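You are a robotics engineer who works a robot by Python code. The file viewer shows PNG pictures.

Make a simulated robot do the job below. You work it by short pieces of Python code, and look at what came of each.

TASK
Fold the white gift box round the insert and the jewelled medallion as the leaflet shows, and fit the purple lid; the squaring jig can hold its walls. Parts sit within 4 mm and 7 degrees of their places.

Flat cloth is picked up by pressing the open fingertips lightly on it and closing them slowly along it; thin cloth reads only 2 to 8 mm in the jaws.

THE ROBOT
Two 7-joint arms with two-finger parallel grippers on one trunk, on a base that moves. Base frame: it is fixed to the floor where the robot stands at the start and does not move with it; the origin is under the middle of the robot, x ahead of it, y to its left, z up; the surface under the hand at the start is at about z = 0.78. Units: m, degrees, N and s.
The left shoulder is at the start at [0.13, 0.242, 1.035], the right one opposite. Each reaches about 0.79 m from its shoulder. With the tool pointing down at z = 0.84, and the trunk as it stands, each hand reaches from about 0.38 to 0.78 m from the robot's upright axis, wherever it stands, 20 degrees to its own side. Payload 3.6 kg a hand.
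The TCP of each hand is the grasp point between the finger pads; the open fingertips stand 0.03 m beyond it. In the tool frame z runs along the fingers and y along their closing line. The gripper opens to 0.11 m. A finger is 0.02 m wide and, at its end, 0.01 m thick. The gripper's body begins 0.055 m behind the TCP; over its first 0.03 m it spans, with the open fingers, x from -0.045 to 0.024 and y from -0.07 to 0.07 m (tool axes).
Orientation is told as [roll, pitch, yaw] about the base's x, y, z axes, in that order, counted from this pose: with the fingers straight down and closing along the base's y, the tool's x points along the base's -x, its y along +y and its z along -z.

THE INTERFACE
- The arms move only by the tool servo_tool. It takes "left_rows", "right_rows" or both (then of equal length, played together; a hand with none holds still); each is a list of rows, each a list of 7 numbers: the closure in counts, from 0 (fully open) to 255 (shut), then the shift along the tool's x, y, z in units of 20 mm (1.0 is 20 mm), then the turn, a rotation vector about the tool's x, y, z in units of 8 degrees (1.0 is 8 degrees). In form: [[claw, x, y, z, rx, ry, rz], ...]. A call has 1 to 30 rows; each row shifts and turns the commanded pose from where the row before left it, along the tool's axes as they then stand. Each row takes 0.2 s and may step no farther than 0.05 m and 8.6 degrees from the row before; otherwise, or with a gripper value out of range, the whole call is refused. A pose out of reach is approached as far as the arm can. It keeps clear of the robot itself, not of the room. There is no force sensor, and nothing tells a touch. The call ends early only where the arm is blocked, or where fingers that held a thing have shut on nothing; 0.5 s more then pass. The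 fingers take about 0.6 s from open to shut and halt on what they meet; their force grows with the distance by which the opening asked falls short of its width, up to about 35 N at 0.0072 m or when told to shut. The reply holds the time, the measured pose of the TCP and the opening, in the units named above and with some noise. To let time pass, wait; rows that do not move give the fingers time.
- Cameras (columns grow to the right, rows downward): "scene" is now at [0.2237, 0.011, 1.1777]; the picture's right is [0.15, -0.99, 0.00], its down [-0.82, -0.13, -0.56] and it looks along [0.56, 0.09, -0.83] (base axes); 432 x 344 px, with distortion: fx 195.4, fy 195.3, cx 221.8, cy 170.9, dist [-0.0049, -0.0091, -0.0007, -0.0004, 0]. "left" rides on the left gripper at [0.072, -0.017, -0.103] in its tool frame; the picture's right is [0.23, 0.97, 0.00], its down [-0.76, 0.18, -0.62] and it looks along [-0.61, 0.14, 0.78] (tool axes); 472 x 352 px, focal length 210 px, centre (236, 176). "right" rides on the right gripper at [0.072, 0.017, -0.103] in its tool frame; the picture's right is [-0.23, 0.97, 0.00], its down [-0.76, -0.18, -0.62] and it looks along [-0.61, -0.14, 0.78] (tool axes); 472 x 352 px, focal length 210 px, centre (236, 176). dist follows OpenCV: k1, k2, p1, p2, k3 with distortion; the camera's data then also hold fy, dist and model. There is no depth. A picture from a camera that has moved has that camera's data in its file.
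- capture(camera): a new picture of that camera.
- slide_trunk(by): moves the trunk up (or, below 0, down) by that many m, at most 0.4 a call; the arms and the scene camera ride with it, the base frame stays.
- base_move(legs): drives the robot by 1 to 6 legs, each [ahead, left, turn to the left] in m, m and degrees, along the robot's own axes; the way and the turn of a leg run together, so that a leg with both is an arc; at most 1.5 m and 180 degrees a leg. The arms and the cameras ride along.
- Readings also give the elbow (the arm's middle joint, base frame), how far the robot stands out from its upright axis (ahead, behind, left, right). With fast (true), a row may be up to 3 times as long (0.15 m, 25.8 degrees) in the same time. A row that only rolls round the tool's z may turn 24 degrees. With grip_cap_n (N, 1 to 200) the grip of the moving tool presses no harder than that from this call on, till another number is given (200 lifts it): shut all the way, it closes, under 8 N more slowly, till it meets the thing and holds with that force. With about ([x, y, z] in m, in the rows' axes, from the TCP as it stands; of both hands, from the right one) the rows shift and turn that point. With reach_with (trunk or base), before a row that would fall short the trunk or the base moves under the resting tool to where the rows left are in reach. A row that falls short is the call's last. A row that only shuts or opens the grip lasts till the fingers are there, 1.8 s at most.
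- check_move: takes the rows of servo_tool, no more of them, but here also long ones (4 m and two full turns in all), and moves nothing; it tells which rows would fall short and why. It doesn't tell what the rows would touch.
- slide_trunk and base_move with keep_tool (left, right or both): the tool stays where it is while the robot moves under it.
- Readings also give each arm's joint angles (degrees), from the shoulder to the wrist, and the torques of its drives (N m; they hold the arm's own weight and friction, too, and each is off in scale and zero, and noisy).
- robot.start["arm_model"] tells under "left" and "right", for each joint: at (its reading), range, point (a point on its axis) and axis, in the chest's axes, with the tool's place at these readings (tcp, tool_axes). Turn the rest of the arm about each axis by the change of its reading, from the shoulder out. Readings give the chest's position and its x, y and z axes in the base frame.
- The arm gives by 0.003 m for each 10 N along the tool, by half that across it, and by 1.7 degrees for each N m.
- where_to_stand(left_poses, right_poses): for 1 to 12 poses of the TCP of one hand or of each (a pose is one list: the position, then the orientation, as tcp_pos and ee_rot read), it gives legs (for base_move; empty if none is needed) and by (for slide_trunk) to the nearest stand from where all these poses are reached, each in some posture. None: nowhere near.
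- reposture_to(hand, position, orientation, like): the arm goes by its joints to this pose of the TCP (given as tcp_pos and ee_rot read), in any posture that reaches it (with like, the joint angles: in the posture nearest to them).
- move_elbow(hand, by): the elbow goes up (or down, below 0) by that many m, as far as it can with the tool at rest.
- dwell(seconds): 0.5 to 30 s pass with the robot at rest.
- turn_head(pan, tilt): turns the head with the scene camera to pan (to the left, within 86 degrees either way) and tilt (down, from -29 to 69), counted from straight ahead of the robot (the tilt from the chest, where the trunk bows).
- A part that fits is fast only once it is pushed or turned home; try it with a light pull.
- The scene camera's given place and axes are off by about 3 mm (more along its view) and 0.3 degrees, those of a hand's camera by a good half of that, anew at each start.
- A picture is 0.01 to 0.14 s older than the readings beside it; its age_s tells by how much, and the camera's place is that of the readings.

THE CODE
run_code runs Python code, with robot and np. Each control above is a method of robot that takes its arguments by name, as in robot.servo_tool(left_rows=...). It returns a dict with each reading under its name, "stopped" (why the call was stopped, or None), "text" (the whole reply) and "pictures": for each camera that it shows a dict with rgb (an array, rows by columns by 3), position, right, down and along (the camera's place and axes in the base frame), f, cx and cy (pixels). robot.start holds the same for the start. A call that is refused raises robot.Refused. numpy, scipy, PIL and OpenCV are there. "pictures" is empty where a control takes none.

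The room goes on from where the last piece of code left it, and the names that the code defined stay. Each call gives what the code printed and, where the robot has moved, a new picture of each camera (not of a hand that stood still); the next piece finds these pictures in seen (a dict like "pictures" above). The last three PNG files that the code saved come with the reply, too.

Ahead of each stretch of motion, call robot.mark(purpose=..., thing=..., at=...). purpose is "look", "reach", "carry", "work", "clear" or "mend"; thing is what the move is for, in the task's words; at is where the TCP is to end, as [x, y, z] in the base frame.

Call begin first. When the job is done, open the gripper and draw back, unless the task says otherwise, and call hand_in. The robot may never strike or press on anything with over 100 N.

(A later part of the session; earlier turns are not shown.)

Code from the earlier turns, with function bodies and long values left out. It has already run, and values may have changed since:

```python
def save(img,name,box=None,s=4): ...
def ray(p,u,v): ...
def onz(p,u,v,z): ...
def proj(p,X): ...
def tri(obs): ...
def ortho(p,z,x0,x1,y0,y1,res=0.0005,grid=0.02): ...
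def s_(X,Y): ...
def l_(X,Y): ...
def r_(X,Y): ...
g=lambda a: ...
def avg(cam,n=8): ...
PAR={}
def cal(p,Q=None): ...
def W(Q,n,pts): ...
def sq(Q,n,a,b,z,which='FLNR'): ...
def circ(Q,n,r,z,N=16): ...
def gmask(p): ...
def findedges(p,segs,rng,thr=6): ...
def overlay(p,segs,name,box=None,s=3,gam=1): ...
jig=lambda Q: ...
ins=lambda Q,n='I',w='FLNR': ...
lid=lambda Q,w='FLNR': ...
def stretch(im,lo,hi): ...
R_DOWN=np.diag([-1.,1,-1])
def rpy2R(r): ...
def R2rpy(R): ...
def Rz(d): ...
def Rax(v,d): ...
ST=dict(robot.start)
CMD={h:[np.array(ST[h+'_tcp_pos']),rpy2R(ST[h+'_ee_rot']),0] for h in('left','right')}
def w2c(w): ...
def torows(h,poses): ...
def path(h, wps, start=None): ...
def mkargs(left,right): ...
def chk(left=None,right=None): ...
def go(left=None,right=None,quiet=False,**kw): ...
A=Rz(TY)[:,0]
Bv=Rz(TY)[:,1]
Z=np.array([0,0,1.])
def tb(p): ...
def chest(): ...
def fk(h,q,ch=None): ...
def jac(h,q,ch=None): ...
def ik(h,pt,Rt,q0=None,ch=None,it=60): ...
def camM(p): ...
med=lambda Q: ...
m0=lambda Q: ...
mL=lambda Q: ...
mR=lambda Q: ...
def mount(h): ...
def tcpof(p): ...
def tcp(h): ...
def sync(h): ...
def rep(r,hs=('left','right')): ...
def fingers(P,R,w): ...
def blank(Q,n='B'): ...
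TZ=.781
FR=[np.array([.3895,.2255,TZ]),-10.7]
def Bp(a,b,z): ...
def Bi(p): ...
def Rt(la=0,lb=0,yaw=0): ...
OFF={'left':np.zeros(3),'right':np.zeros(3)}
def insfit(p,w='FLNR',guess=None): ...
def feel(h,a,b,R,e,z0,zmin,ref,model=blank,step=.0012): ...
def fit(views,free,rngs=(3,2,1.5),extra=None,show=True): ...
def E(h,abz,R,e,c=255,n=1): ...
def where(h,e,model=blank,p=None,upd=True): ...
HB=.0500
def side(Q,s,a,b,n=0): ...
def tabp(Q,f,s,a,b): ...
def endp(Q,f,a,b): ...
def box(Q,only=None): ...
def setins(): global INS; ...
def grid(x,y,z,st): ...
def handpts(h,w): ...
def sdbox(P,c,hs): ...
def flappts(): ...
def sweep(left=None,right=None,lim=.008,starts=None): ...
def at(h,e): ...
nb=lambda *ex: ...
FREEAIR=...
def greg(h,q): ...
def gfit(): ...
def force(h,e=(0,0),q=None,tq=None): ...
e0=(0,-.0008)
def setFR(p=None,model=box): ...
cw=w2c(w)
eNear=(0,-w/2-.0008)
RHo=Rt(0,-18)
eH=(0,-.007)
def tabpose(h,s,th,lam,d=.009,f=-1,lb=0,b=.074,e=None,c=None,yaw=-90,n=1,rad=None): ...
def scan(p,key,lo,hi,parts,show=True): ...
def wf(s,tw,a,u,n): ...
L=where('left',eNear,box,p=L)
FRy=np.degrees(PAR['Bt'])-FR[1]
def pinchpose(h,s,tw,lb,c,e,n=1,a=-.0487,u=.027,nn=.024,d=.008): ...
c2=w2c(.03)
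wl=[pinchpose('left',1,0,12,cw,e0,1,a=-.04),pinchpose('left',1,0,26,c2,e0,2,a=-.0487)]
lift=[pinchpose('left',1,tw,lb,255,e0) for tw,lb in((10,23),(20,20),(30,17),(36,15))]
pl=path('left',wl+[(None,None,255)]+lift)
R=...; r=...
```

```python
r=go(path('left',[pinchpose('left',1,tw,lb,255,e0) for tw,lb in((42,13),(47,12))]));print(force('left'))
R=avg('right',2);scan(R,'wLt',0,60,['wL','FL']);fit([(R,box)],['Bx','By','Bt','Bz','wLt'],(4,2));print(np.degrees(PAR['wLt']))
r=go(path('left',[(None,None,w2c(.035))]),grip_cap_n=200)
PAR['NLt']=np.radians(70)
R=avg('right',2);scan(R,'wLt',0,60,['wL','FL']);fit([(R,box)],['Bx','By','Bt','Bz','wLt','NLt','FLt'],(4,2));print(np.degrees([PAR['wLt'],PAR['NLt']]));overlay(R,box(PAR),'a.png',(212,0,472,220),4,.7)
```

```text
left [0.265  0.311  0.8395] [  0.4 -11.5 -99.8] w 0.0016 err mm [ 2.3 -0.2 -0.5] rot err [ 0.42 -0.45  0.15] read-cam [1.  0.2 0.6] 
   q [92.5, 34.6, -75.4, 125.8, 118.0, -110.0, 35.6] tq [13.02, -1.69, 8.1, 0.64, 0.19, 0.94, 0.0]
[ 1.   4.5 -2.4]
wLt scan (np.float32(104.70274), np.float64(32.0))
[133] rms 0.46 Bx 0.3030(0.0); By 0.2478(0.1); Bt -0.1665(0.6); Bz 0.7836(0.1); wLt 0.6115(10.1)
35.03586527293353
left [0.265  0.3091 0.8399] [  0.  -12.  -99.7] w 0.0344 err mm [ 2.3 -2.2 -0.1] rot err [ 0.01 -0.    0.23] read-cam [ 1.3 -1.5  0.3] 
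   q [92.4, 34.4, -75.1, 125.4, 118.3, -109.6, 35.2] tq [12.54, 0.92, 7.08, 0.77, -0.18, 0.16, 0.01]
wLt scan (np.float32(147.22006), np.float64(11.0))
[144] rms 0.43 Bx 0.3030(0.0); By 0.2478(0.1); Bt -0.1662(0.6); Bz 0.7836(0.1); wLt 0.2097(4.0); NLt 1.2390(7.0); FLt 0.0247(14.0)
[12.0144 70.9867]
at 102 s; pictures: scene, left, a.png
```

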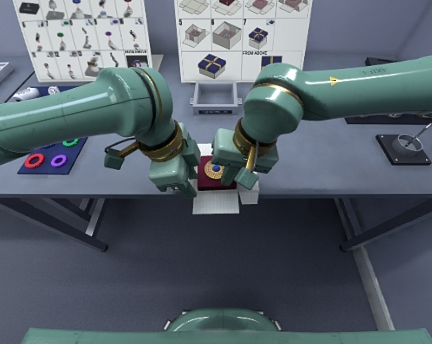

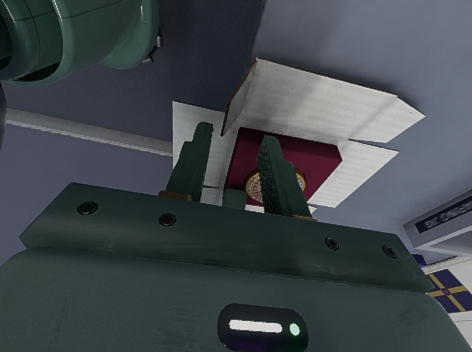

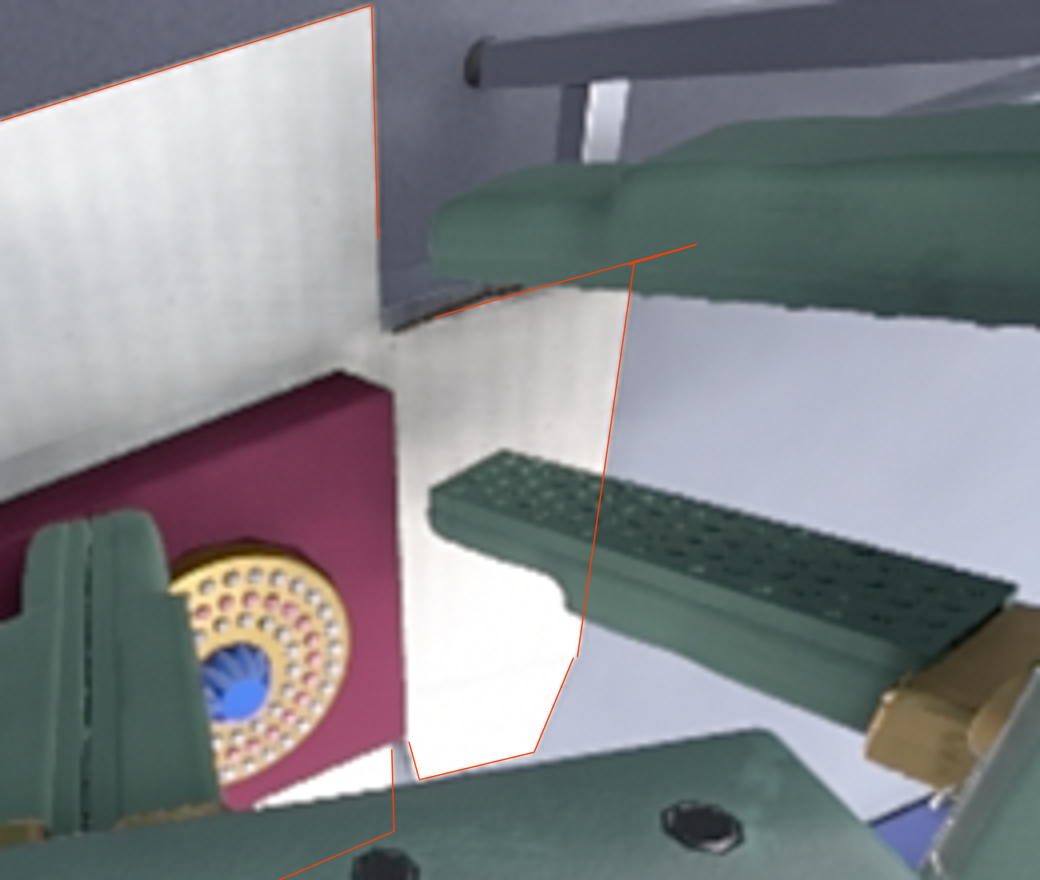

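```python
S=setFR();L=where('left',e0,box)
def Rw(s,tw,lam,lb): return Rz(FR[1])@Rax([1,0,0],s*tw)@Rax([0,1,0],lam)@Rax([1,0,0],-s*lb)@Rz(-90)@R_DOWN
def tabw(h,s,f,tw,th,lam,e,c,d=.008,lb=0,u=.034,rad=None,back=0,n=1):
    t=np.radians(th);l=np.radians(lam)
    if rad is None: a=.048+.031*np.cos(t)+.0016*np.sin(t)-d*np.sin(l);nn=.031*np.sin(t)-.0016*np.cos(t)-d*np.cos(l)
    else: a=.048+rad*np.cos(t)+.0016*np.sin(t);nn=rad*np.sin(t)-.0016*np.cos(t)
    return E(h,wf(s,tw,f*(a+back),u,nn),Rw(s,tw,f*lam,lb),e,c,n)
w=.05;cw=w2c(w);eFar=(0,w/2-.0008)
wl=[tabw('left',1,1,12,0,20,eFar,cw,d=-.016,lb=13,back=.001,n=4),tabw('left',1,1,12,0,20,eFar,cw,d=.001,lb=12.8,back=.006,n=2)]
pl=path('left',wl);sweep(pl,lim=.012);chk(pl)
```

```text
[37] rms 0.38 Bx 0.3046(0.2); By 0.2459(0.4); Bt -0.1638(3.9)
[151] rms 0.85 Bx 0.3025(0.1); By 0.2460(0.1); Bt -0.1645(0.9); Bz 0.7836(0.1)
left finger at [-0.0481  0.0501  0.0298] commanded [-0.0471  0.0489  0.0297]
row 1 {'l-insert': 11.1, 'l-NL': 1.0, 'hands': 1.7}
row 2 {'l-insert': 11.5, 'l-NL': 4.6, 'hands': 4.5}
row 3 {'l-FL': 12.0, 'hands': 7.6}
row 4 {'l-FL': 9.9, 'hands': 9.8}
row 5 {'l-FL': 4.8}
row 6 {'l-FL': 1.9}
swept 6
every row is in reach
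at 102 s; pictures: scene
```

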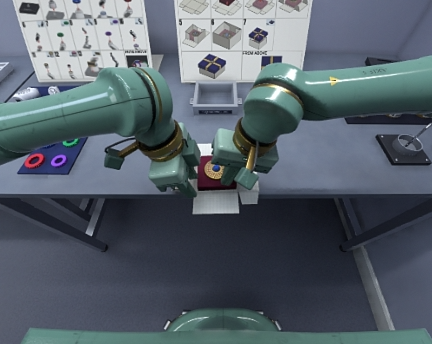

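```python
wl=[(CMD['left'][0]+.018*Z+.01*Bv,None,None)]+wl
pl=path('left',wl);sweep(pl)
robot.mark(purpose='reach',thing='white gift box (far left tab)',at=wl[-1][0].tolist())
r=go(pl);print(force('left'))
L=where('left',eFar,box);fit([(L,box)],['Bx','By','Bt','Bz','wLt','NLt','FLt'],(4,2))
overlay(L,box(PAR),'a.png',(100,40,380,220),4,.6)
```

```text
row 1 {'hands': 4.4}
row 6 {'l-FL': 4.8}
row 7 {'l-FL': 1.9}
swept 7
left [0.3864 0.317  0.8227] [-19.6  -0.2 -95.1] w 0.0503 err mm [ 2.2 -1.2 -0.5] rot err [-0.19  0.08 -0.08] read-cam [ 1.5 -0.9  0.9] 
   q [99.0, 22.2, -82.1, 78.5, 143.7, -126.9, 18.6] tq [17.26, 0.82, 7.47, 0.67, 0.09, 0.08, 0.09]
[-0.4  0.2 -0.4]
[114] rms 0.75 Bx 0.3029(0.1); By 0.2464(0.1); Bt -0.1656(1.0); Bz 0.7824(0.1)
left finger at [0.0838 0.0843 0.0066] commanded [0.0847 0.0838 0.006 ]
[114] rms 0.54 Bx 0.3029(0.1); By 0.2470(0.1); Bt -0.1700(1.1); Bz 0.7824(0.1); wLt 0.2313(3.5); NLt 1.2464(9.1); FLt 0.0024(6.8)
at 104 s; pictures: scene, left, a.png
```

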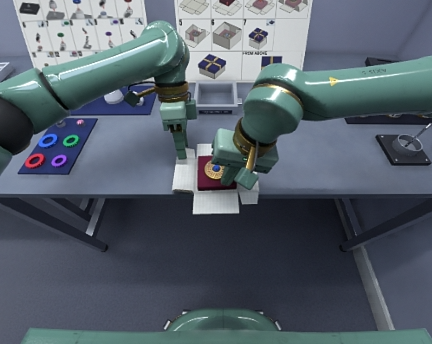

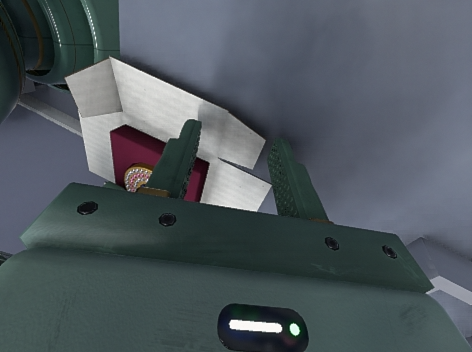

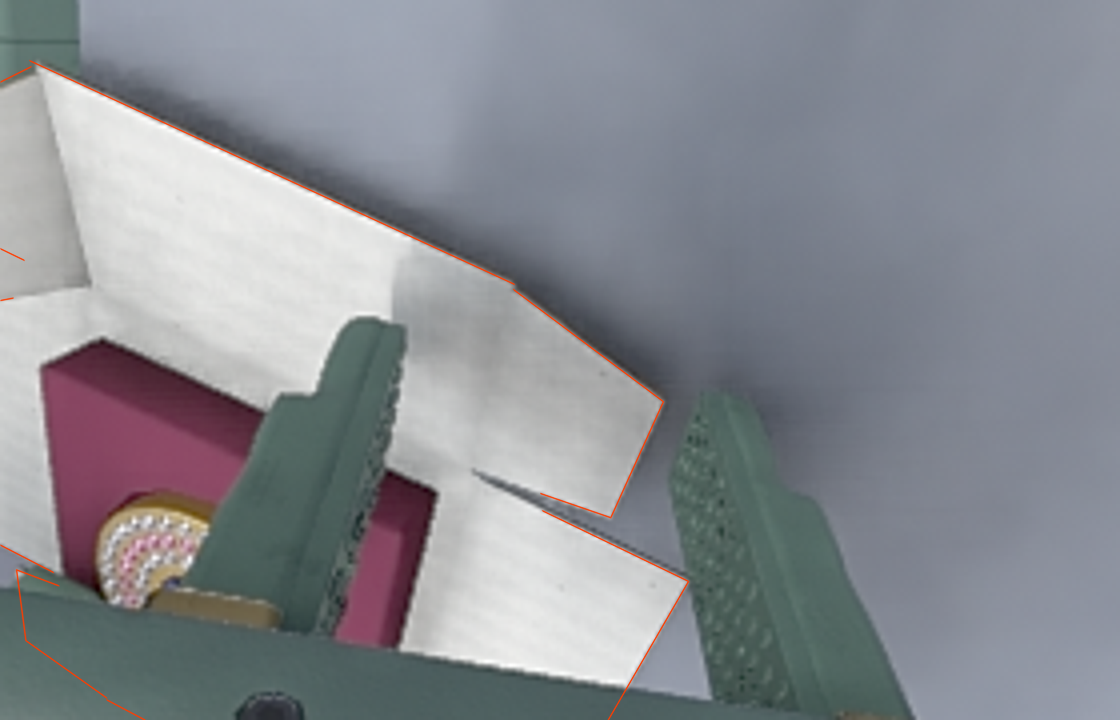

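```python
L=where('left',eFar,box,p=L);tw=12.5
f1=[tabw('left',1,1,tw,0,20,eFar,cw,d=.0048,lb=13.2,back=.003),tabw('left',1,1,tw,0,20,eFar,cw,d=.0048,lb=13.2,back=-.0015)]+[tabw('left',1,1,tw,th,lam,eFar,cw,d=d,lb=14,back=-.0018) for th,lam,d in((12,20,.005),(28,19,.0065),(46,14,.008))]
f2=[tabw('left',1,1,tw,th,lam,eFar,cw,d=.009,lb=16,back=-.001) for th,lam in((64,8),(82,3))]+[tabw('left',1,1,tw,th,0,eFar,cw,rad=.023,lb=17,back=-.001) for th in(98,108)]
sweep(path('left',f1+f2))
robot.mark(purpose='work',thing='white gift box (far left tab)',at=f2[-1][0].tolist())
r=go(path('left',f1));print(force('left',eFar))
L=avg('left',2);scan(L,'FLt',0,70,['FL']);fit([(L,box)],['Bx','By','Bt','Bz','wLt','FLt'],(5,3,2))
if PAR['FLt']>.5:
    r=go(path('left',f2));print(force('left',eFar))
    L=avg('left',2);scan(L,'FLt',70,130,['FL']);fit([(L,box)],['Bx','By','Bt','Bz','wLt','FLt'],(5,3,2))
overlay(L,box(PAR),'a.png',(100,40,380,220),4,.6)
```

```text
[113] rms 0.53 Bx 0.3029(0.1); By 0.2470(0.1); Bt -0.1700(0.8); Bz 0.7824(0.1)
left finger at [0.0836 0.0841 0.0067] commanded [0.0838 0.0843 0.0066]
row 1 {'l-FL': 1.0}
row 2 {'l-FL': 0.5}
row 3 {'l-FL': 0.3}
row 4 {'l-FL': 0.5}
row 5 {'l-FL': 3.9}
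swept 9
left [0.3667 0.3177 0.8378] [-13.3  -1.1 -96.1] w 0.0506 err mm [ 3.  -0.7  0.9] rot err [-0.06 -0.36 -0.07] read-cam [ 1.  -1.9 -0. ] 
   q [99.7, 26.1, -81.0, 90.9, 138.3, -122.8, 22.8] tq [15.33, 0.64, 7.66, 0.83, 0.26, 0.12, 0.09]
[ 1.   0.  -0.1]
FLt scan (np.float32(112.471375), np.float64(45.0))
[90] rms 0.69 Bx 0.3037(0.2); By 0.2485(0.2); Bt -0.1545(1.4); Bz 0.7834(0.2); wLt 0.2362(6.4); FLt 0.8167(9.0)
left [0.3338 0.3227 0.8408] [  0.2  -4.7 -99.4] w 0.0504 err mm [ 2.5 -1.7  0.1] rot err [-0.21 -0.14 -0.01] read-cam [ 0.  -1.   0.8] 
   q [96.8, 32.7, -77.8, 111.4, 122.8, -115.9, 27.5] tq [13.76, 0.91, 7.22, 1.08, 0.06, 0.12, 0.08]
[0.9 0.  0.2]
FLt scan (np.float32(99.03328), np.float64(104.0))
[99] rms 0.9 Bx 0.3031(0.2); By 0.2476(0.2); Bt -0.1590(1.2); Bz 0.7828(0.2); wLt 0.2303(4.4); FLt 1.8184(8.0)
at 107 s; pictures: scene, left, a.png
```

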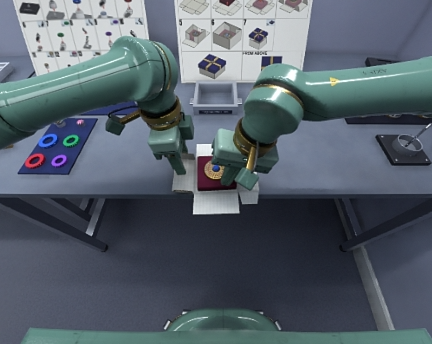

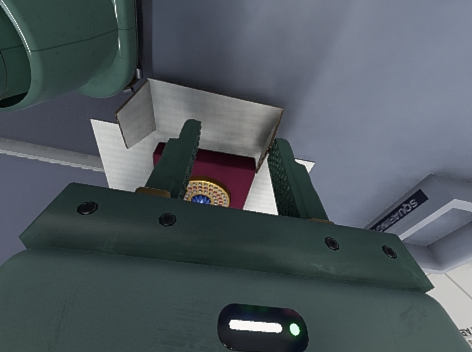

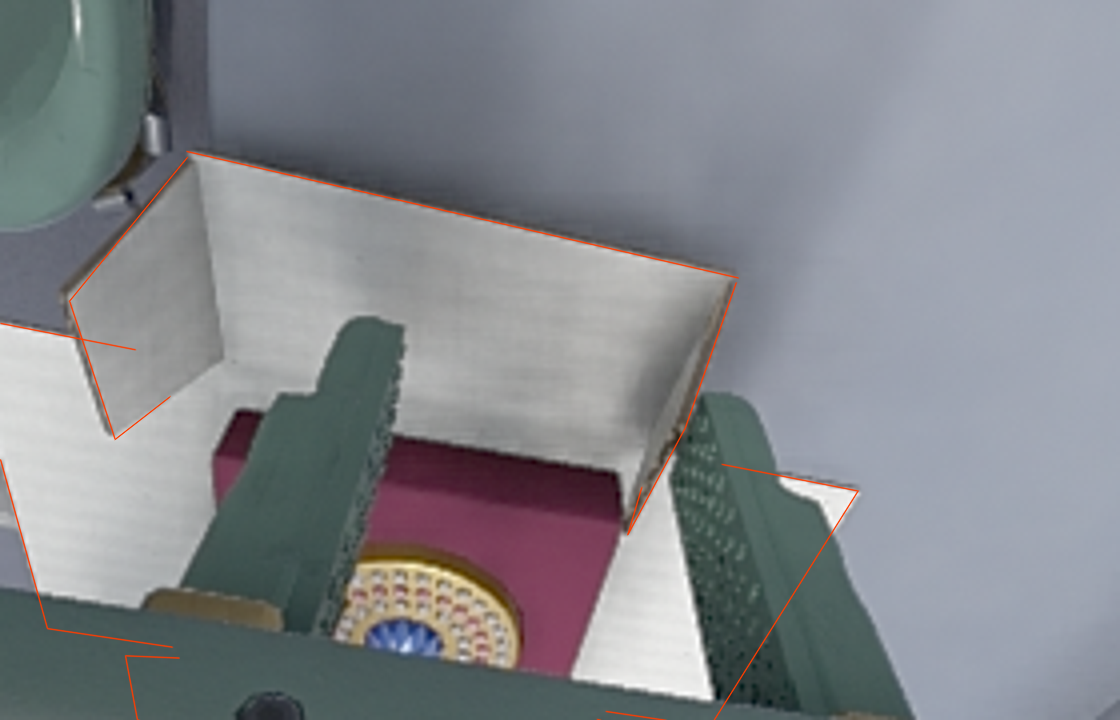

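```python
R=avg('right',4);fit([(R,nb('FL'))],['Bx','By','Bt','Bz','wLt','NLt'],(4,2));insfit(R,'FL',INS[:2]);setins()
FR[0]=np.array([PAR['Bx']+.001,PAR['By']-.0015,TZ]);FR[1]=np.degrees(PAR['Bt'])
R=where('right',eH,nb('FL'),p=R);OFF['right'][2]+=.0045
L=where('left',eFar,box);OFF['left'][0]+=.001
PAR['FLt']=np.radians(71)
eHL=(.009,-.0008);RHL=Rt(0,18,-90)
wR=.06;cR=w2c(wR);eNR=(0,-wR/2+.0015)
wl=[tabw('left',1,1,tw,72,0,eFar,cw,d=.004,lb=17),tabw('left',1,1,tw,72,0,eFar,cw,d=-.02,lb=20),E('left',(.0,.07,.055),Rt(0,12,-90),eHL,255,2),E('left',(-.033,.034,.04),RHL,eHL,255,4),E('left',(-.033,.033,.027),RHL,eHL,255,3)]
t0=tabpose('right',-1,-8,25,e=eNR,c=cR,lb=-14,b=.075)
wr=[E('right',(-.034,-.03,.045),RHo,eH,255,1),E('right',(-.036,-.075,.05),Rt(-5,-16,-12),(0,0),255,2),(t0[0]-.008*A+.025*Z,t0[1],cR,1),(t0[0]-.004*A,t0[1],cR,2)]
pl,pr=path('left',wl),path('right',wr);sweep(pl,pr);chk(pl,pr)
```

```text
[158] rms 0.55 Bx 0.3026(0.0); By 0.2488(0.1); Bt -0.1534(0.6); Bz 0.7829(0.1); wLt 0.2000(3.9); NLt 1.2280(3.3)
[54] rms 0.5 Kx 0.3036(0.1); Ky 0.2469(0.1); Kt -0.1252(2.4); Kz 0.8005(0.2)
insert in blank [ 0.0014 -0.0018  0.0176] 1.6201520292955542
[157] rms 0.54 Bx 0.3026(0.0); By 0.2488(0.0); Bt -0.1534(0.5); Bz 0.7829(0.1)
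right finger at [-0.0335 -0.029   0.0219] commanded [-0.0321 -0.0304  0.0172]
[98] rms 0.96 Bx 0.3030(0.1); By 0.2466(0.1); Bt -0.1621(1.6); Bz 0.7828(0.2)
left finger at [0.0424 0.0777 0.031 ] commanded [0.0434 0.0767 0.0306]
row 1 {'l-FL': 0.6, 'r-insert': 4.2}
row 2 {'l-FL': 1.4}
row 11 {'l-insert': 5.6}
row 12 {'l-insert': 5.6}
row 13 {'l-insert': 5.6}
row 14 {'l-insert': 5.6}
row 15 {'l-insert': 5.6, 'hands': 7.4}
swept 15
every row is in reach
at 107 s; pictures: scene
```

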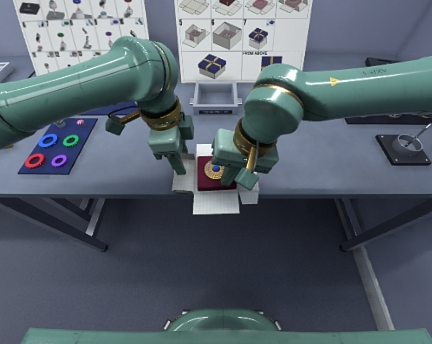

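```python
RHL=Rt(0,22,-90);LB=20
hold=E('left',(-.033,.035,.022),RHL,eHL,255)
e0R=(0,.0015);eFR=(0,.025+.0015)
def nearfold(): return [tabpose('right',-1,th,lam,e=eNR,c=cR,lb=-LB,d=d,b=.073) for th,lam,d in((0,25,.011),(14,25,.011),(30,22,.011),(48,16,.011),(66,9,.011),(82,3,.011))]+[tabpose('right',-1,th,0,e=eNR,c=cR,rad=.022,lb=-LB,b=.073) for th in(98,108)]
liftR=lambda:[pinchpose('right',-1,tw,lb,255,e0R) for tw,lb in((0,42),(10,37),(20,32),(30,28),(40,25),(48,24))]
def farfold(tw): return [tabw('right',-1,1,tw,th,lam,eFR,w2c(.05),d=d,lb=lb) for th,lam,d,lb in((0,20,.0048,13),(28,19,.0065,18),(64,8,.009,28),(82,3,.009,32))]+[tabw('right',-1,1,tw,108,0,eFR,w2c(.05),rad=.023,lb=34)]
sv={h:list(CMD[h]) for h in CMD};svs=dict(ST)
CMD['left']=list(hold[:3]);ST['left_width']=0
for sq_ in(nearfold(),liftR(),farfold(12)):
    CMD['right']=list(sq_[0][:3]);sweep(None,path('right',sq_),lim=.02)
    print([ik('right',x[0],x[1])[0:3] for x in(sq_[0],sq_[-1])])
CMD.update(sv);ST.update(svs)
```

```text
row 1 {'r-insert': 15.3}
row 2 {'r-insert': 15.6}
row 3 {'r-insert': 18.3}
row 6 {'r-insert': 19.3}
row 7 {'r-insert': 19.1}
row 8 {'r-insert': 17.9}
swept 8
[(array([ 109.,   38., -107.,  141., -155.,   78.,   -5.]), np.float64(0.0), array([ 0.1346, -0.1603,  1.0323])), (array([ 106.,   37.,  -92.,  118., -112.,   81.,  -35.]), np.float64(0.0), array([ 0.1387, -0.1557,  1.0251]))]
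row 1 {'r-insert': 18.1}
row 2 {'r-insert': 16.4}
row 3 {'r-insert': 15.4}
row 4 {'r-insert': 14.2}
row 5 {'r-insert': 12.7}
row 6 {'r-insert': 11.0}
swept 6
[(array([  89.,   52.,  -83.,  127., -105.,   60.,  -39.]), np.float64(0.0), array([ 0.0663, -0.2058,  0.9698])), (array([ 104.,   36.,  -90.,  125., -114.,   77.,  -26.]), np.float64(0.0), array([ 0.1404, -0.1533,  1.0182]))]
swept 6
[(array([ 112.,   15., -103.,   75., -101.,  108.,  -65.]), np.float64(0.0), array([ 0.2021, -0.0517,  1.05  ])), (array([ 105.,   37.,  -91.,  111., -108.,   80.,  -42.]), np.float64(0.0), array([ 0.1375, -0.1569,  1.0251]))]
at 107 s; pictures: none, as the robot has not moved
```

```python
LB=16
wl=wl[:3]+[E('left',(-.033,.036,.04),RHL,eHL,255,4),E('left',(-.033,.035,.027),RHL,eHL,255,3)]
t0=tabpose('right',-1,-8,25,e=eNR,c=cR,lb=-LB,b=.074,d=.011)
wr=[(None,None,None),E('right',(-.034,-.03,.045),RHo,eH,255,1),E('right',(-.036,-.075,.05),Rt(-5,-16,-12),(0,0),255,2),(t0[0]-.008*A+.025*Z,t0[1],cR,1),(t0[0]-.004*A,t0[1],cR,2)]
pl,pr=path('left',wl),path('right',wr);sweep(pl,pr)
robot.mark(purpose='reach',thing='white gift box (near right tab)',at=wr[-1][0].tolist())
r=go(pl,pr);print(force('left'),force('right'))
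for h in('left','right'):FREEAIR[h].append((r[h+'_joint angles'],r[h+'_joint torques']))
gfit()
L=where('left',eHL,box);fit([(L,box)],['Bx','By','Bt','Bz','wLt','NLt','FLt'],(4,2));overlay(L,box(PAR),'a.png',(40,0,440,230),3,.6)
R=where('right',eNR,box);overlay(R,box(PAR),'b.png',(40,0,440,230),3,.7)
```

```text
row 1 {'l-FL': 0.6, 'r-insert': -1.1}
row 2 {'l-FL': 1.4, 'r-insert': 4.2}
row 11 {'l-insert': 6.9}
row 12 {'l-insert': 6.9}
row 13 {'l-insert': 6.9}
row 14 {'l-insert': 6.9}
row 15 {'l-insert': 6.9}
row 16 {'l-insert': 6.9}
swept 16
left [0.2771 0.2876 0.8375] [ -0.1 -21.8 -98.9] w 0.0001 err mm [ 1.2 -2.1 -0.5] rot err [ 0.25  0.04 -0.15] read-cam [ 1.3 -2.3  1.1] 
   q [85.6, 35.1, -69.2, 123.3, 111.6, -101.4, 27.0] tq [13.33, 1.09, 7.13, 1.19, -0.06, 0.16, 0.08]
right [0.2275 0.1777 0.807 ] [ 25.8  15.  -91.6] w 0.0597 err mm [1.3 0.6 0.3] rot err [0.51 0.03 0.32] read-cam [ 0.7 -0.5 -1.9] 
   q [98.4, 36.5, -96.8, 141.4, -160.5, 93.4, -14.9] tq [15.3, 0.24, 5.0, 0.63, -0.51, -0.22, -0.06]
[ 0.1 -0.8 -1.3] [-0.   1.2  0.4]
left [2.2058 1.3858 0.7242] 0.9660434912466704
right [2.7809 1.3011 0.9819] 0.8956116800339059
[165] rms 1.13 Bx 0.3004(0.1); By 0.2466(0.1); Bt -0.1656(0.8); Bz 0.7842(0.1)
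left finger at [-0.0306  0.0343  0.0248] commanded [-0.033  0.035  0.027]
[166] rms 0.74 Bx 0.3008(0.1); By 0.2477(0.1); Bt -0.1534(0.9); Bz 0.7842(0.1); wLt 0.2547(2.9); NLt 1.2232(3.7); FLt 1.2355(14.0)
[109] rms 0.52 Bx 0.3041(0.1); By 0.2471(0.0); Bt -0.1470(0.5); Bz 0.7849(0.1)
right finger at [-0.0794 -0.0714 -0.0141] commanded [-0.0779 -0.0739 -0.0143]
at 111 s; pictures: scene, right, left, a.png, b.png
```

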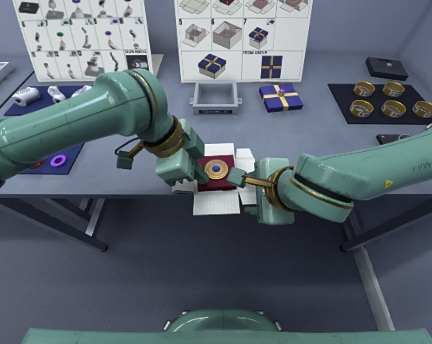

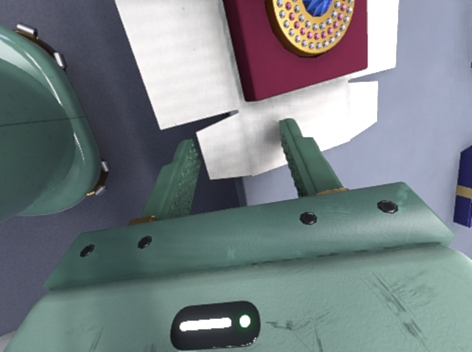

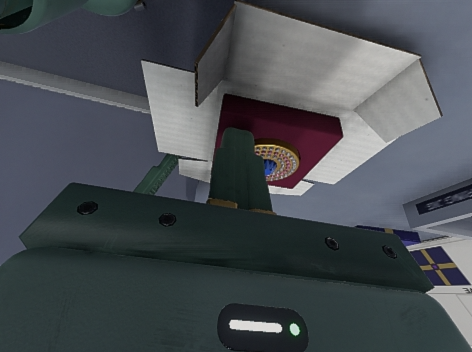

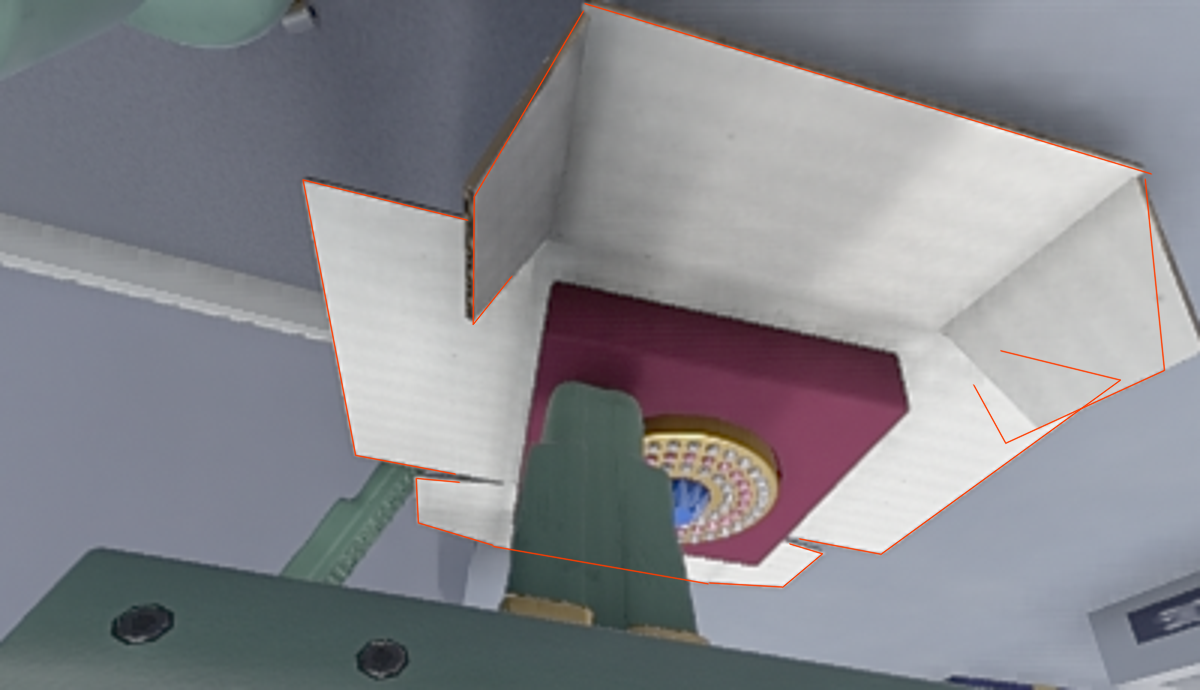

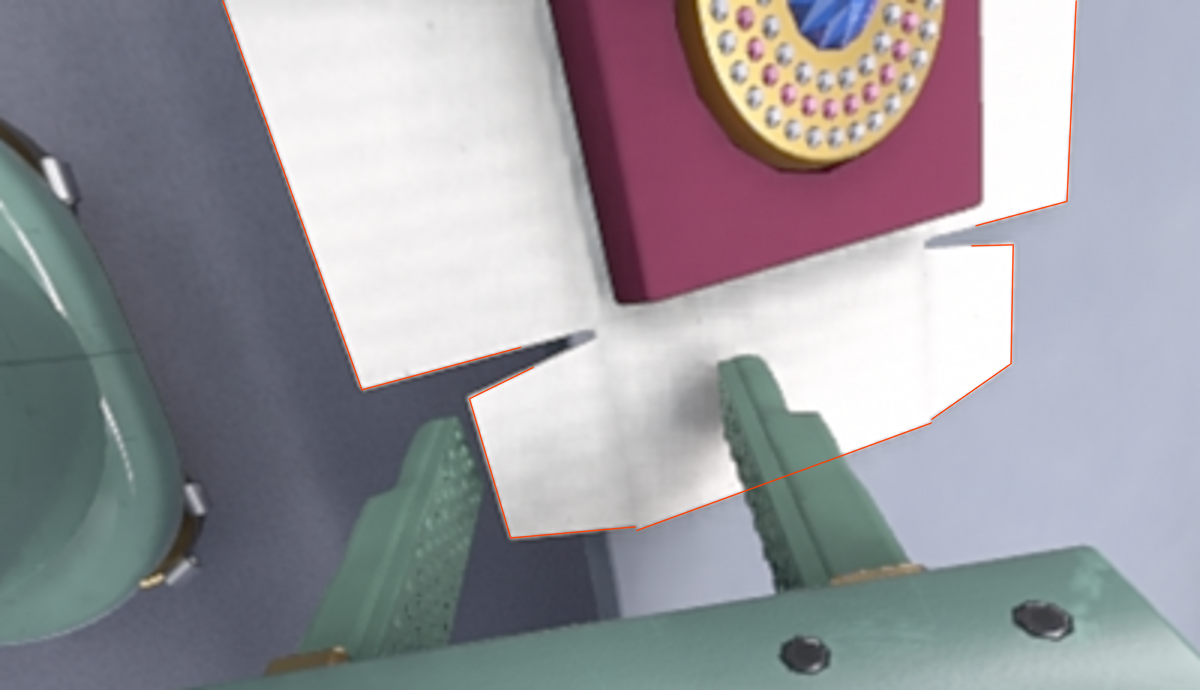

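```python
fit([(L,nb('FL'))],['Bx','By','Bt','Bz'],(6,3,2),show=False);scan(L,'FLt',30,80,['FL']);fit([(L,box)],['FLt'],(3,2));where('left',eHL,box,p=L)
robot.mark(purpose='work',thing='white gift box (near right tab)',at=nearfold()[-1][0].tolist())
zh=.0175
r=go(path('left',[E('left',(-.032,.034,zh),RHL,eHL,255,2)]));F=force('left',eHL);print(F)
zh-=np.clip((14-F[2])*.00033,0,.004)
L=where('left',eHL,box,upd=False)
nf=nearfold()[:-1]+[tabpose('right',-1,th,0,e=eNR,c=cR,rad=.022,lb=-lb,b=.076) for th,lb in((116,15),(134,13))]
pl,pr=path('left',[E('left',(-.032,.034,zh),RHL,eHL,255,1)]),path('right',nf);sweep(pl,pr,lim=.005)
r=go(pl,pr[:4]);print(force('left',eHL),force('right',eNR))
R=avg('right',2);PAR.update(Bx=.3041,By=.2471,Bt=-.149,Bz=.7845);fit([(R,nb('NR'))],['Bx','By','Bt','Bz'],(5,3,2));scan(R,'NRt',0,70,['NR']);overlay(R,box(PAR),'b.png',(40,0,440,230),3,.7)
```

```text
FLt scan (np.float32(105.73422), np.float64(50.0))
[190] rms 0.9 FLt 0.9199(4.0)
[192] rms 0.89 Bx 0.3008(0.0); By 0.2476(0.0); Bt -0.1514(0.6); Bz 0.7839(0.1)
left finger at [-0.0303  0.0338  0.0251] commanded [-0.0306  0.0343  0.0248]
left [0.2764 0.2884 0.8324] [  0.1 -21.8 -98.9] w 0.0001 err mm [ 2.  -1.8  2. ] rot err [ 0.16 -0.1  -0.09] read-cam [ 0.5 -1.2  1.5] 
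   q [83.6, 35.1, -68.3, 123.7, 110.6, -102.0, 26.9] tq [9.87, 1.19, 4.81, 1.48, 0.14, 0.11, 0.14]
[1.3 0.7 5.6]
[189] rms 0.87 Bx 0.3018(0.0); By 0.2469(0.0); Bt -0.1499(0.6); Bz 0.7827(0.1)
left finger at [-0.0322  0.0349  0.0212] commanded [-0.032   0.034   0.0175]
row 1 {'l-insert': -3.5}
row 2 {'l-insert': -3.5}
row 3 {'l-insert': -3.5}
row 4 {'l-insert': -3.5}
row 5 {'l-insert': -3.5}
row 6 {'l-insert': -3.5}
row 7 {'l-insert': -3.5}
row 8 {'l-insert': -3.5}
row 9 {'l-insert': -3.5}
swept 9
left [0.2767 0.2899 0.8309] [  0.4 -22.1 -98.9] w 0.0001 err mm [ 2.4 -0.3  3.3] rot err [-0.16 -0.35  0.08] read-cam [ 0.2 -2.5  2.8] 
   q [83.4, 35.3, -68.1, 123.9, 110.1, -101.8, 26.7] tq [8.16, 1.65, 2.29, 0.81, 0.21, -0.28, 0.04]
right [0.2443 0.1731 0.8305] [ 16.5  15.6 -94.2] w 0.0599 err mm [ 0.   0.4 -0.5] rot err [0.21 0.11 0.1 ] read-cam [ 1.1  0.4 -0.9] 
   q [100.7, 37.4, -89.3, 134.0, -140.6, 91.2, -23.2] tq [15.52, 0.18, 6.06, -0.83, -0.7, -0.37, -0.08]
[ 1.7  0.5 12.4] [-2.   0.3 -0. ]
[88] rms 0.71 Bx 0.3045(0.1); By 0.2469(0.0); Bt -0.1376(0.6); Bz 0.7848(0.1)
NRt scan (np.float32(120.0), np.float64(44.0))
at 113 s; pictures: scene, right, left, b.png
```

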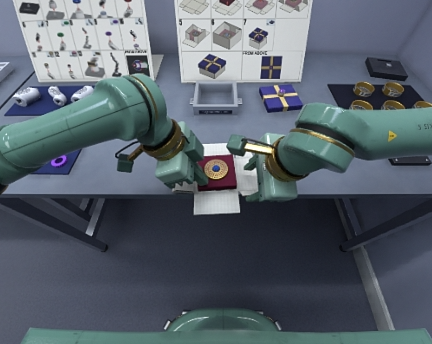

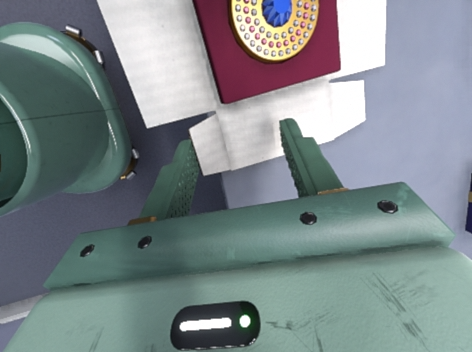

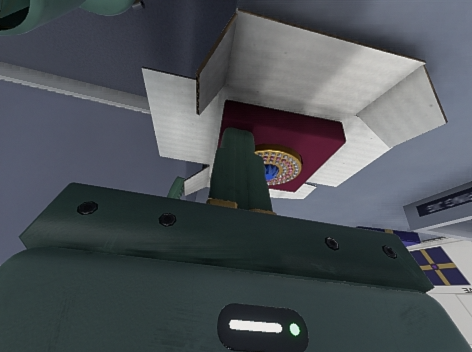

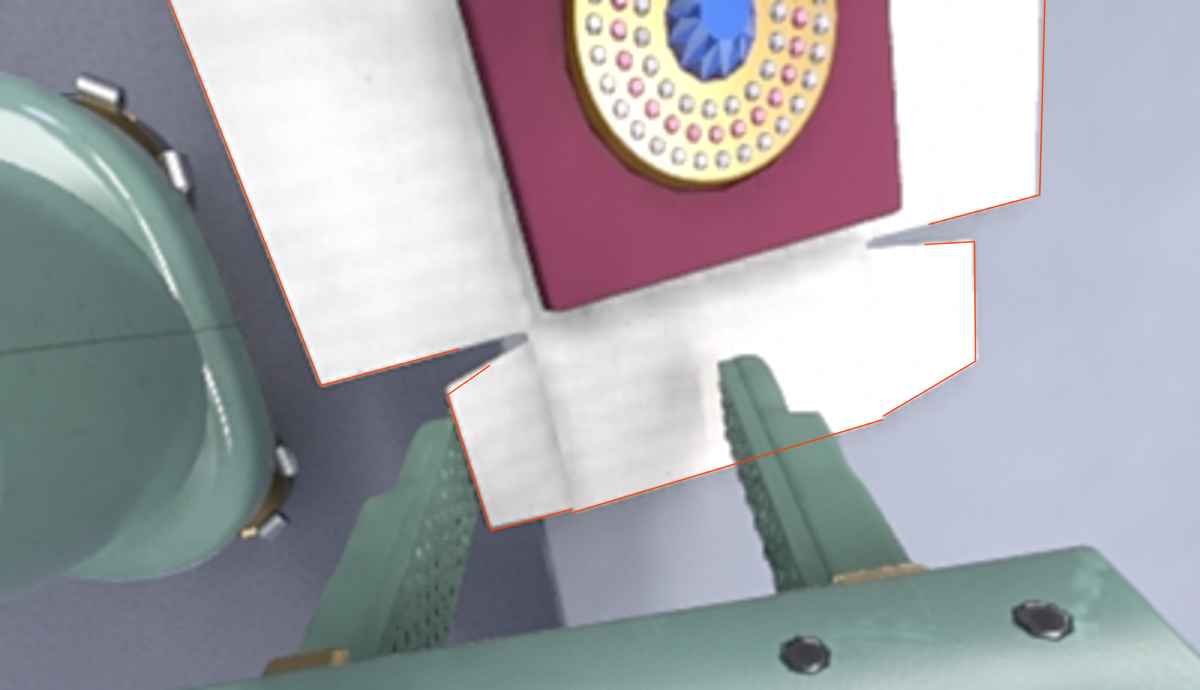

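```python
R=where('right',eNR,box,p=R,upd=False);OFF['right'][0]+=.001
nf=nearfold()[4:-1]+[tabpose('right',-1,th,0,e=eNR,c=cR,rad=.022,lb=-lb,b=.076) for th,lb in((116,15),(134,13))]
r=go(right=path('right',nf));print(force('right',eNR))
R=avg('right',2);fit([(R,nb('NR'))],['Bx','By','Bt','Bz'],(5,3,2));scan(R,'NRt',100,170,['NR']);where('right',eNR,box,p=R)
wr=[pinchpose('right',-1,0,20,cR,e0R,1,a=-.025),pinchpose('right',-1,0,38,c2,e0R,3)]
lift=[pinchpose('right',-1,tw,lb,255,e0R) for tw,lb in((10,33),(20,28),(30,24),(40,22),(47,21))]
PAR['NRt']=1.2;sweep(None,path('right',wr+lift),lim=.005)
```

```text
[102] rms 0.82 Bx 0.3045(0.1); By 0.2469(0.0); Bt -0.1378(0.6); Bz 0.7847(0.1)
right finger at [-0.069  -0.0729  0.0123] commanded [-0.0667 -0.073   0.0129]
right [0.2869 0.1646 0.8299] [ -0.   13.2 -98.8] w 0.0595 err mm [0.4 0.  0. ] rot err [ 0.22 -0.03  0.01] read-cam [ 1.1 -0.3 -1.9] 
   q [101.9, 32.8, -87.3, 113.5, -120.3, 94.1, -40.0] tq [17.73, 0.24, 6.25, -0.47, -0.23, -0.24, -0.04]
[-1.1  0.   1.1]
[73] rms 0.41 Bx 0.3045(0.1); By 0.2472(0.1); Bt -0.1406(1.4); Bz 0.7844(0.2)
NRt scan (np.float32(97.03855), np.float64(133.0))
[92] rms 0.63 Bx 0.3045(0.1); By 0.2468(0.1); Bt -0.1372(1.0); Bz 0.7837(0.1)
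right finger at [-0.0346 -0.0767  0.0189] commanded [-0.0337 -0.076   0.018 ]
row 1 {'r-NR': 0.4}
row 2 {'r-NR': 0.1}
row 3 {'r-NR': 0.3}
row 4 {'r-NR': 0.6}
row 5 {'r-NR': 0.2}
row 6 {'r-NR': 0.2}
row 7 {'r-NR': 0.4}
row 8 {'r-NR': 0.6}
row 9 {'r-NR': 0.1}
swept 9
at 115 s; pictures: scene, right
```

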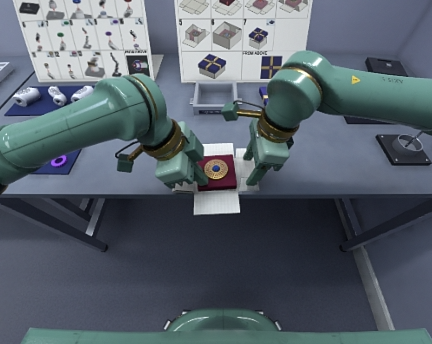

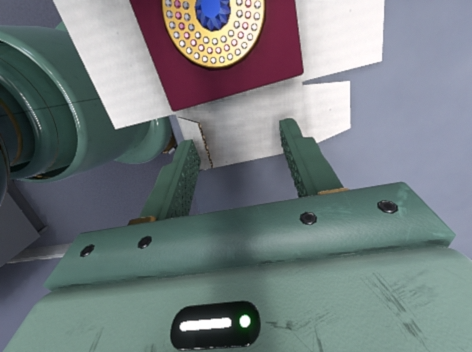

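```python
robot.mark(purpose='work',thing='white gift box (right wall, to free its far tab)',at=lift[-1][0].tolist())
r=go(right=path('right',wr),quiet=True)
r=go(right=path('right',[(None,None,255)]),grip_cap_n=9);print(force('right'))
if .0008<r['right_width']<.004:
    r=go(right=path('right',lift));print(force('right'))
    PAR['NRt']=np.pi/2
    R=avg('right',2);fit([(R,nb('NR','FR','wR'))],['Bx','By','Bt','Bz'],(6,3,2));scan(R,'wRt',0,60,['wR','FR']);insfit(R,'FNR',INS[:2]);overlay(R,box(PAR),'a.png',(60,0,420,230),3,.7)
    L=avg('left',2);fit([(L,nb('NR','FR','wR'))],['Bx','By','Bt','Bz'],(6,3,2));scan(L,'wRt',0,60,['wR','FR']);overlay(L,box(PAR),'b.png',(100,0,460,230),3,.6)
```

```text
right [0.2428 0.1647 0.823 ] [  0.4  38.4 -98.6] w 0.0015 err mm [ 0.9  0.3 -1.5] rot err [ 0.39 -0.34 -0.07] read-cam [-0.7 -0.5  0. ] 
   q [83.2, 49.2, -75.0, 126.8, -112.3, 70.2, -39.5] tq [13.96, 1.41, 5.34, 0.19, 0.15, -0.22, -0.06]
[-0.3  0.5  1.8]
right [0.249  0.1955 0.8382] [ -0.3  20.8 -98.9] w 0.0019 err mm [ 2.3 -0.2 -1.5] rot err [-0.18  0.29 -0.04] read-cam [-1.6 -2.5 -1.1] 
   q [97.5, 34.5, -82.8, 123.2, -121.1, 89.7, -30.8] tq [16.65, -0.96, 6.88, -0.28, -0.57, -0.94, -0.06]
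[-2.7 -3.3  0.3]
[51] rms 0.36 Bx 0.3057(0.1); By 0.2486(0.0); Bt -0.1489(0.6); Bz 0.7838(0.1)
wRt scan (np.float32(156.09009), np.float64(40.0))
[48] rms 0.4 Kx 0.3061(0.1); Ky 0.2469(0.1); Kt -0.1213(2.3); Kz 0.8013(0.2)
insert in blank [ 0.0006 -0.0016  0.0175] 1.585878968576034
[178] rms 0.91 Bx 0.3021(0.0); By 0.2485(0.0); Bt -0.1485(0.6); Bz 0.7815(0.1)
wRt scan (np.float32(145.06918), np.float64(35.0))
at 119 s; pictures: scene, right, a.png, b.png
```

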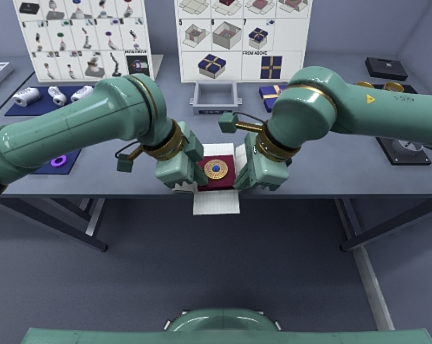

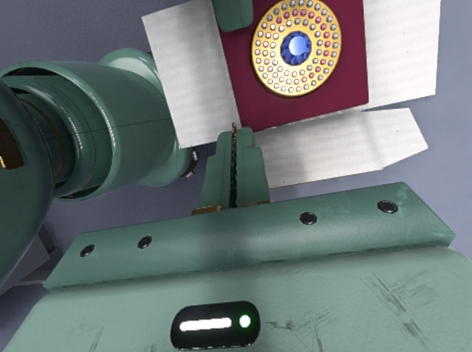

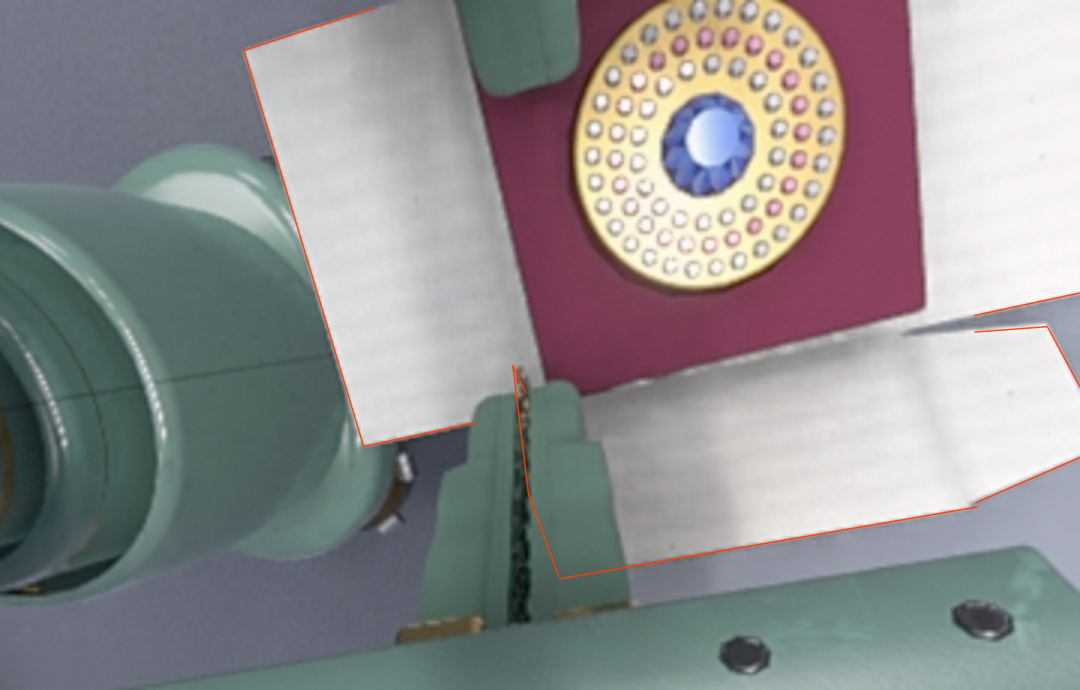

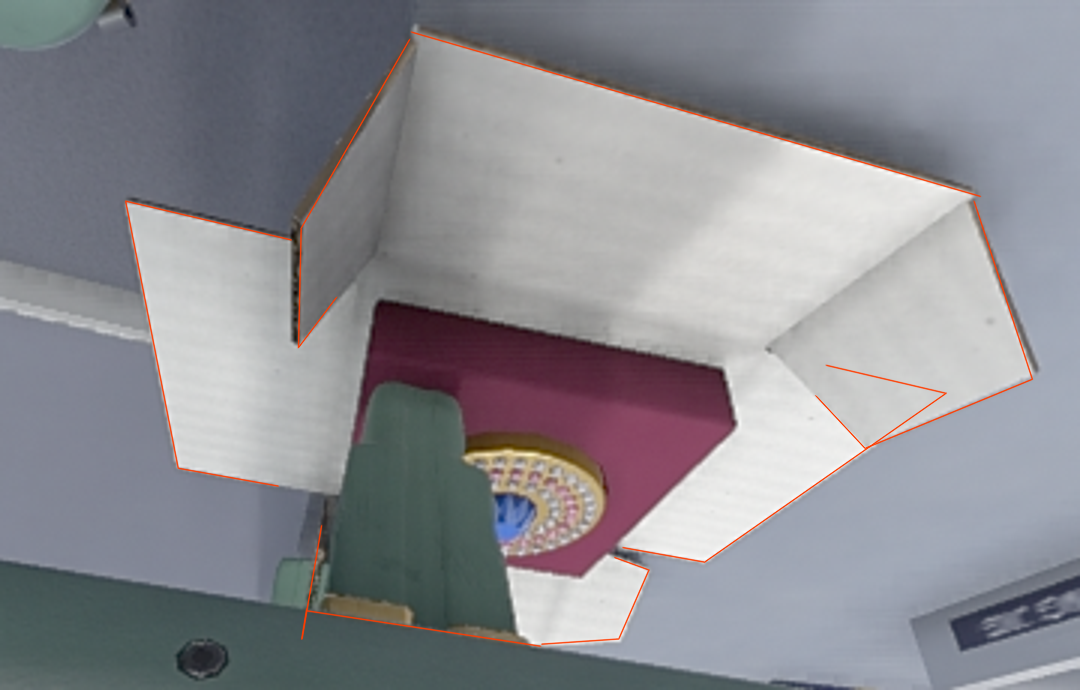

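```python
PAR.update(wRt=np.radians(14),NRt=1.17);cw=w2c(.05);tw=14
wr=[(None,None,cw),(CMD['right'][0]+.018*Z-.012*Bv,None,cw),tabw('right',-1,1,tw,0,20,eFR,cw,d=-.016,lb=15,back=.001,n=4),tabw('right',-1,1,tw,0,20,eFR,cw,d=.001,lb=14.9,back=.007,n=2)]
pr=path('right',wr);sweep(None,pr);t=robot.check_move(**mkargs(None,pr)[1])['text'];print(t)
if 'every row' in t:
    robot.mark(purpose='reach',thing='white gift box (far right tab)',at=wr[-1][0].tolist())
    r=go(right=pr,grip_cap_n=200)
    R=avg('right',4);PAR.update(Bx=.3057,By=.2486,Bt=-.149,Bz=.7838);fit([(R,nb('NR','FR','wR'))],['Bx','By','Bt','Bz'],(6,3,2));scan(R,'wRt',0,40,['wR','FR']);scan(R,'NRt',40,90,['NR']);where('right',eFR,box,p=R);overlay(R,box(PAR),'a.png',(0,0,420,230),3,.7)
```

```text
row 1 {'r-NR': 0.6}
row 8 {'r-FR': 6.6}
swept 8
every row is in reach
right [0.3647 0.1533 0.8249] [ -19.5    0.5 -103.7] w 0.0501 err mm [ 2.4 -0.6 -1. ] rot err [ 0.51 -0.03  0.17] read-cam [-0.  -0.7 -1.2] 
   q [108.9, 13.7, -98.0, 70.8, -106.9, 113.3, -68.4] tq [22.66, 0.2, 5.78, -0.85, 0.23, 0.13, -0.04]
[39] rms 0.26 Bx 0.3062(0.1); By 0.2462(0.1); Bt -0.1482(0.8); Bz 0.7841(0.1)
wRt scan (np.float32(149.50633), np.float64(10.0))
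NRt scan (np.float32(120.0), np.float64(63.0))
[112] rms 0.66 Bx 0.3062(0.1); By 0.2463(0.1); Bt -0.1491(0.7); Bz 0.7841(0.1)
right finger at [ 0.0868 -0.0842  0.0056] commanded [ 0.0857 -0.0836  0.0072]
at 122 s; pictures: scene, right, a.png
```

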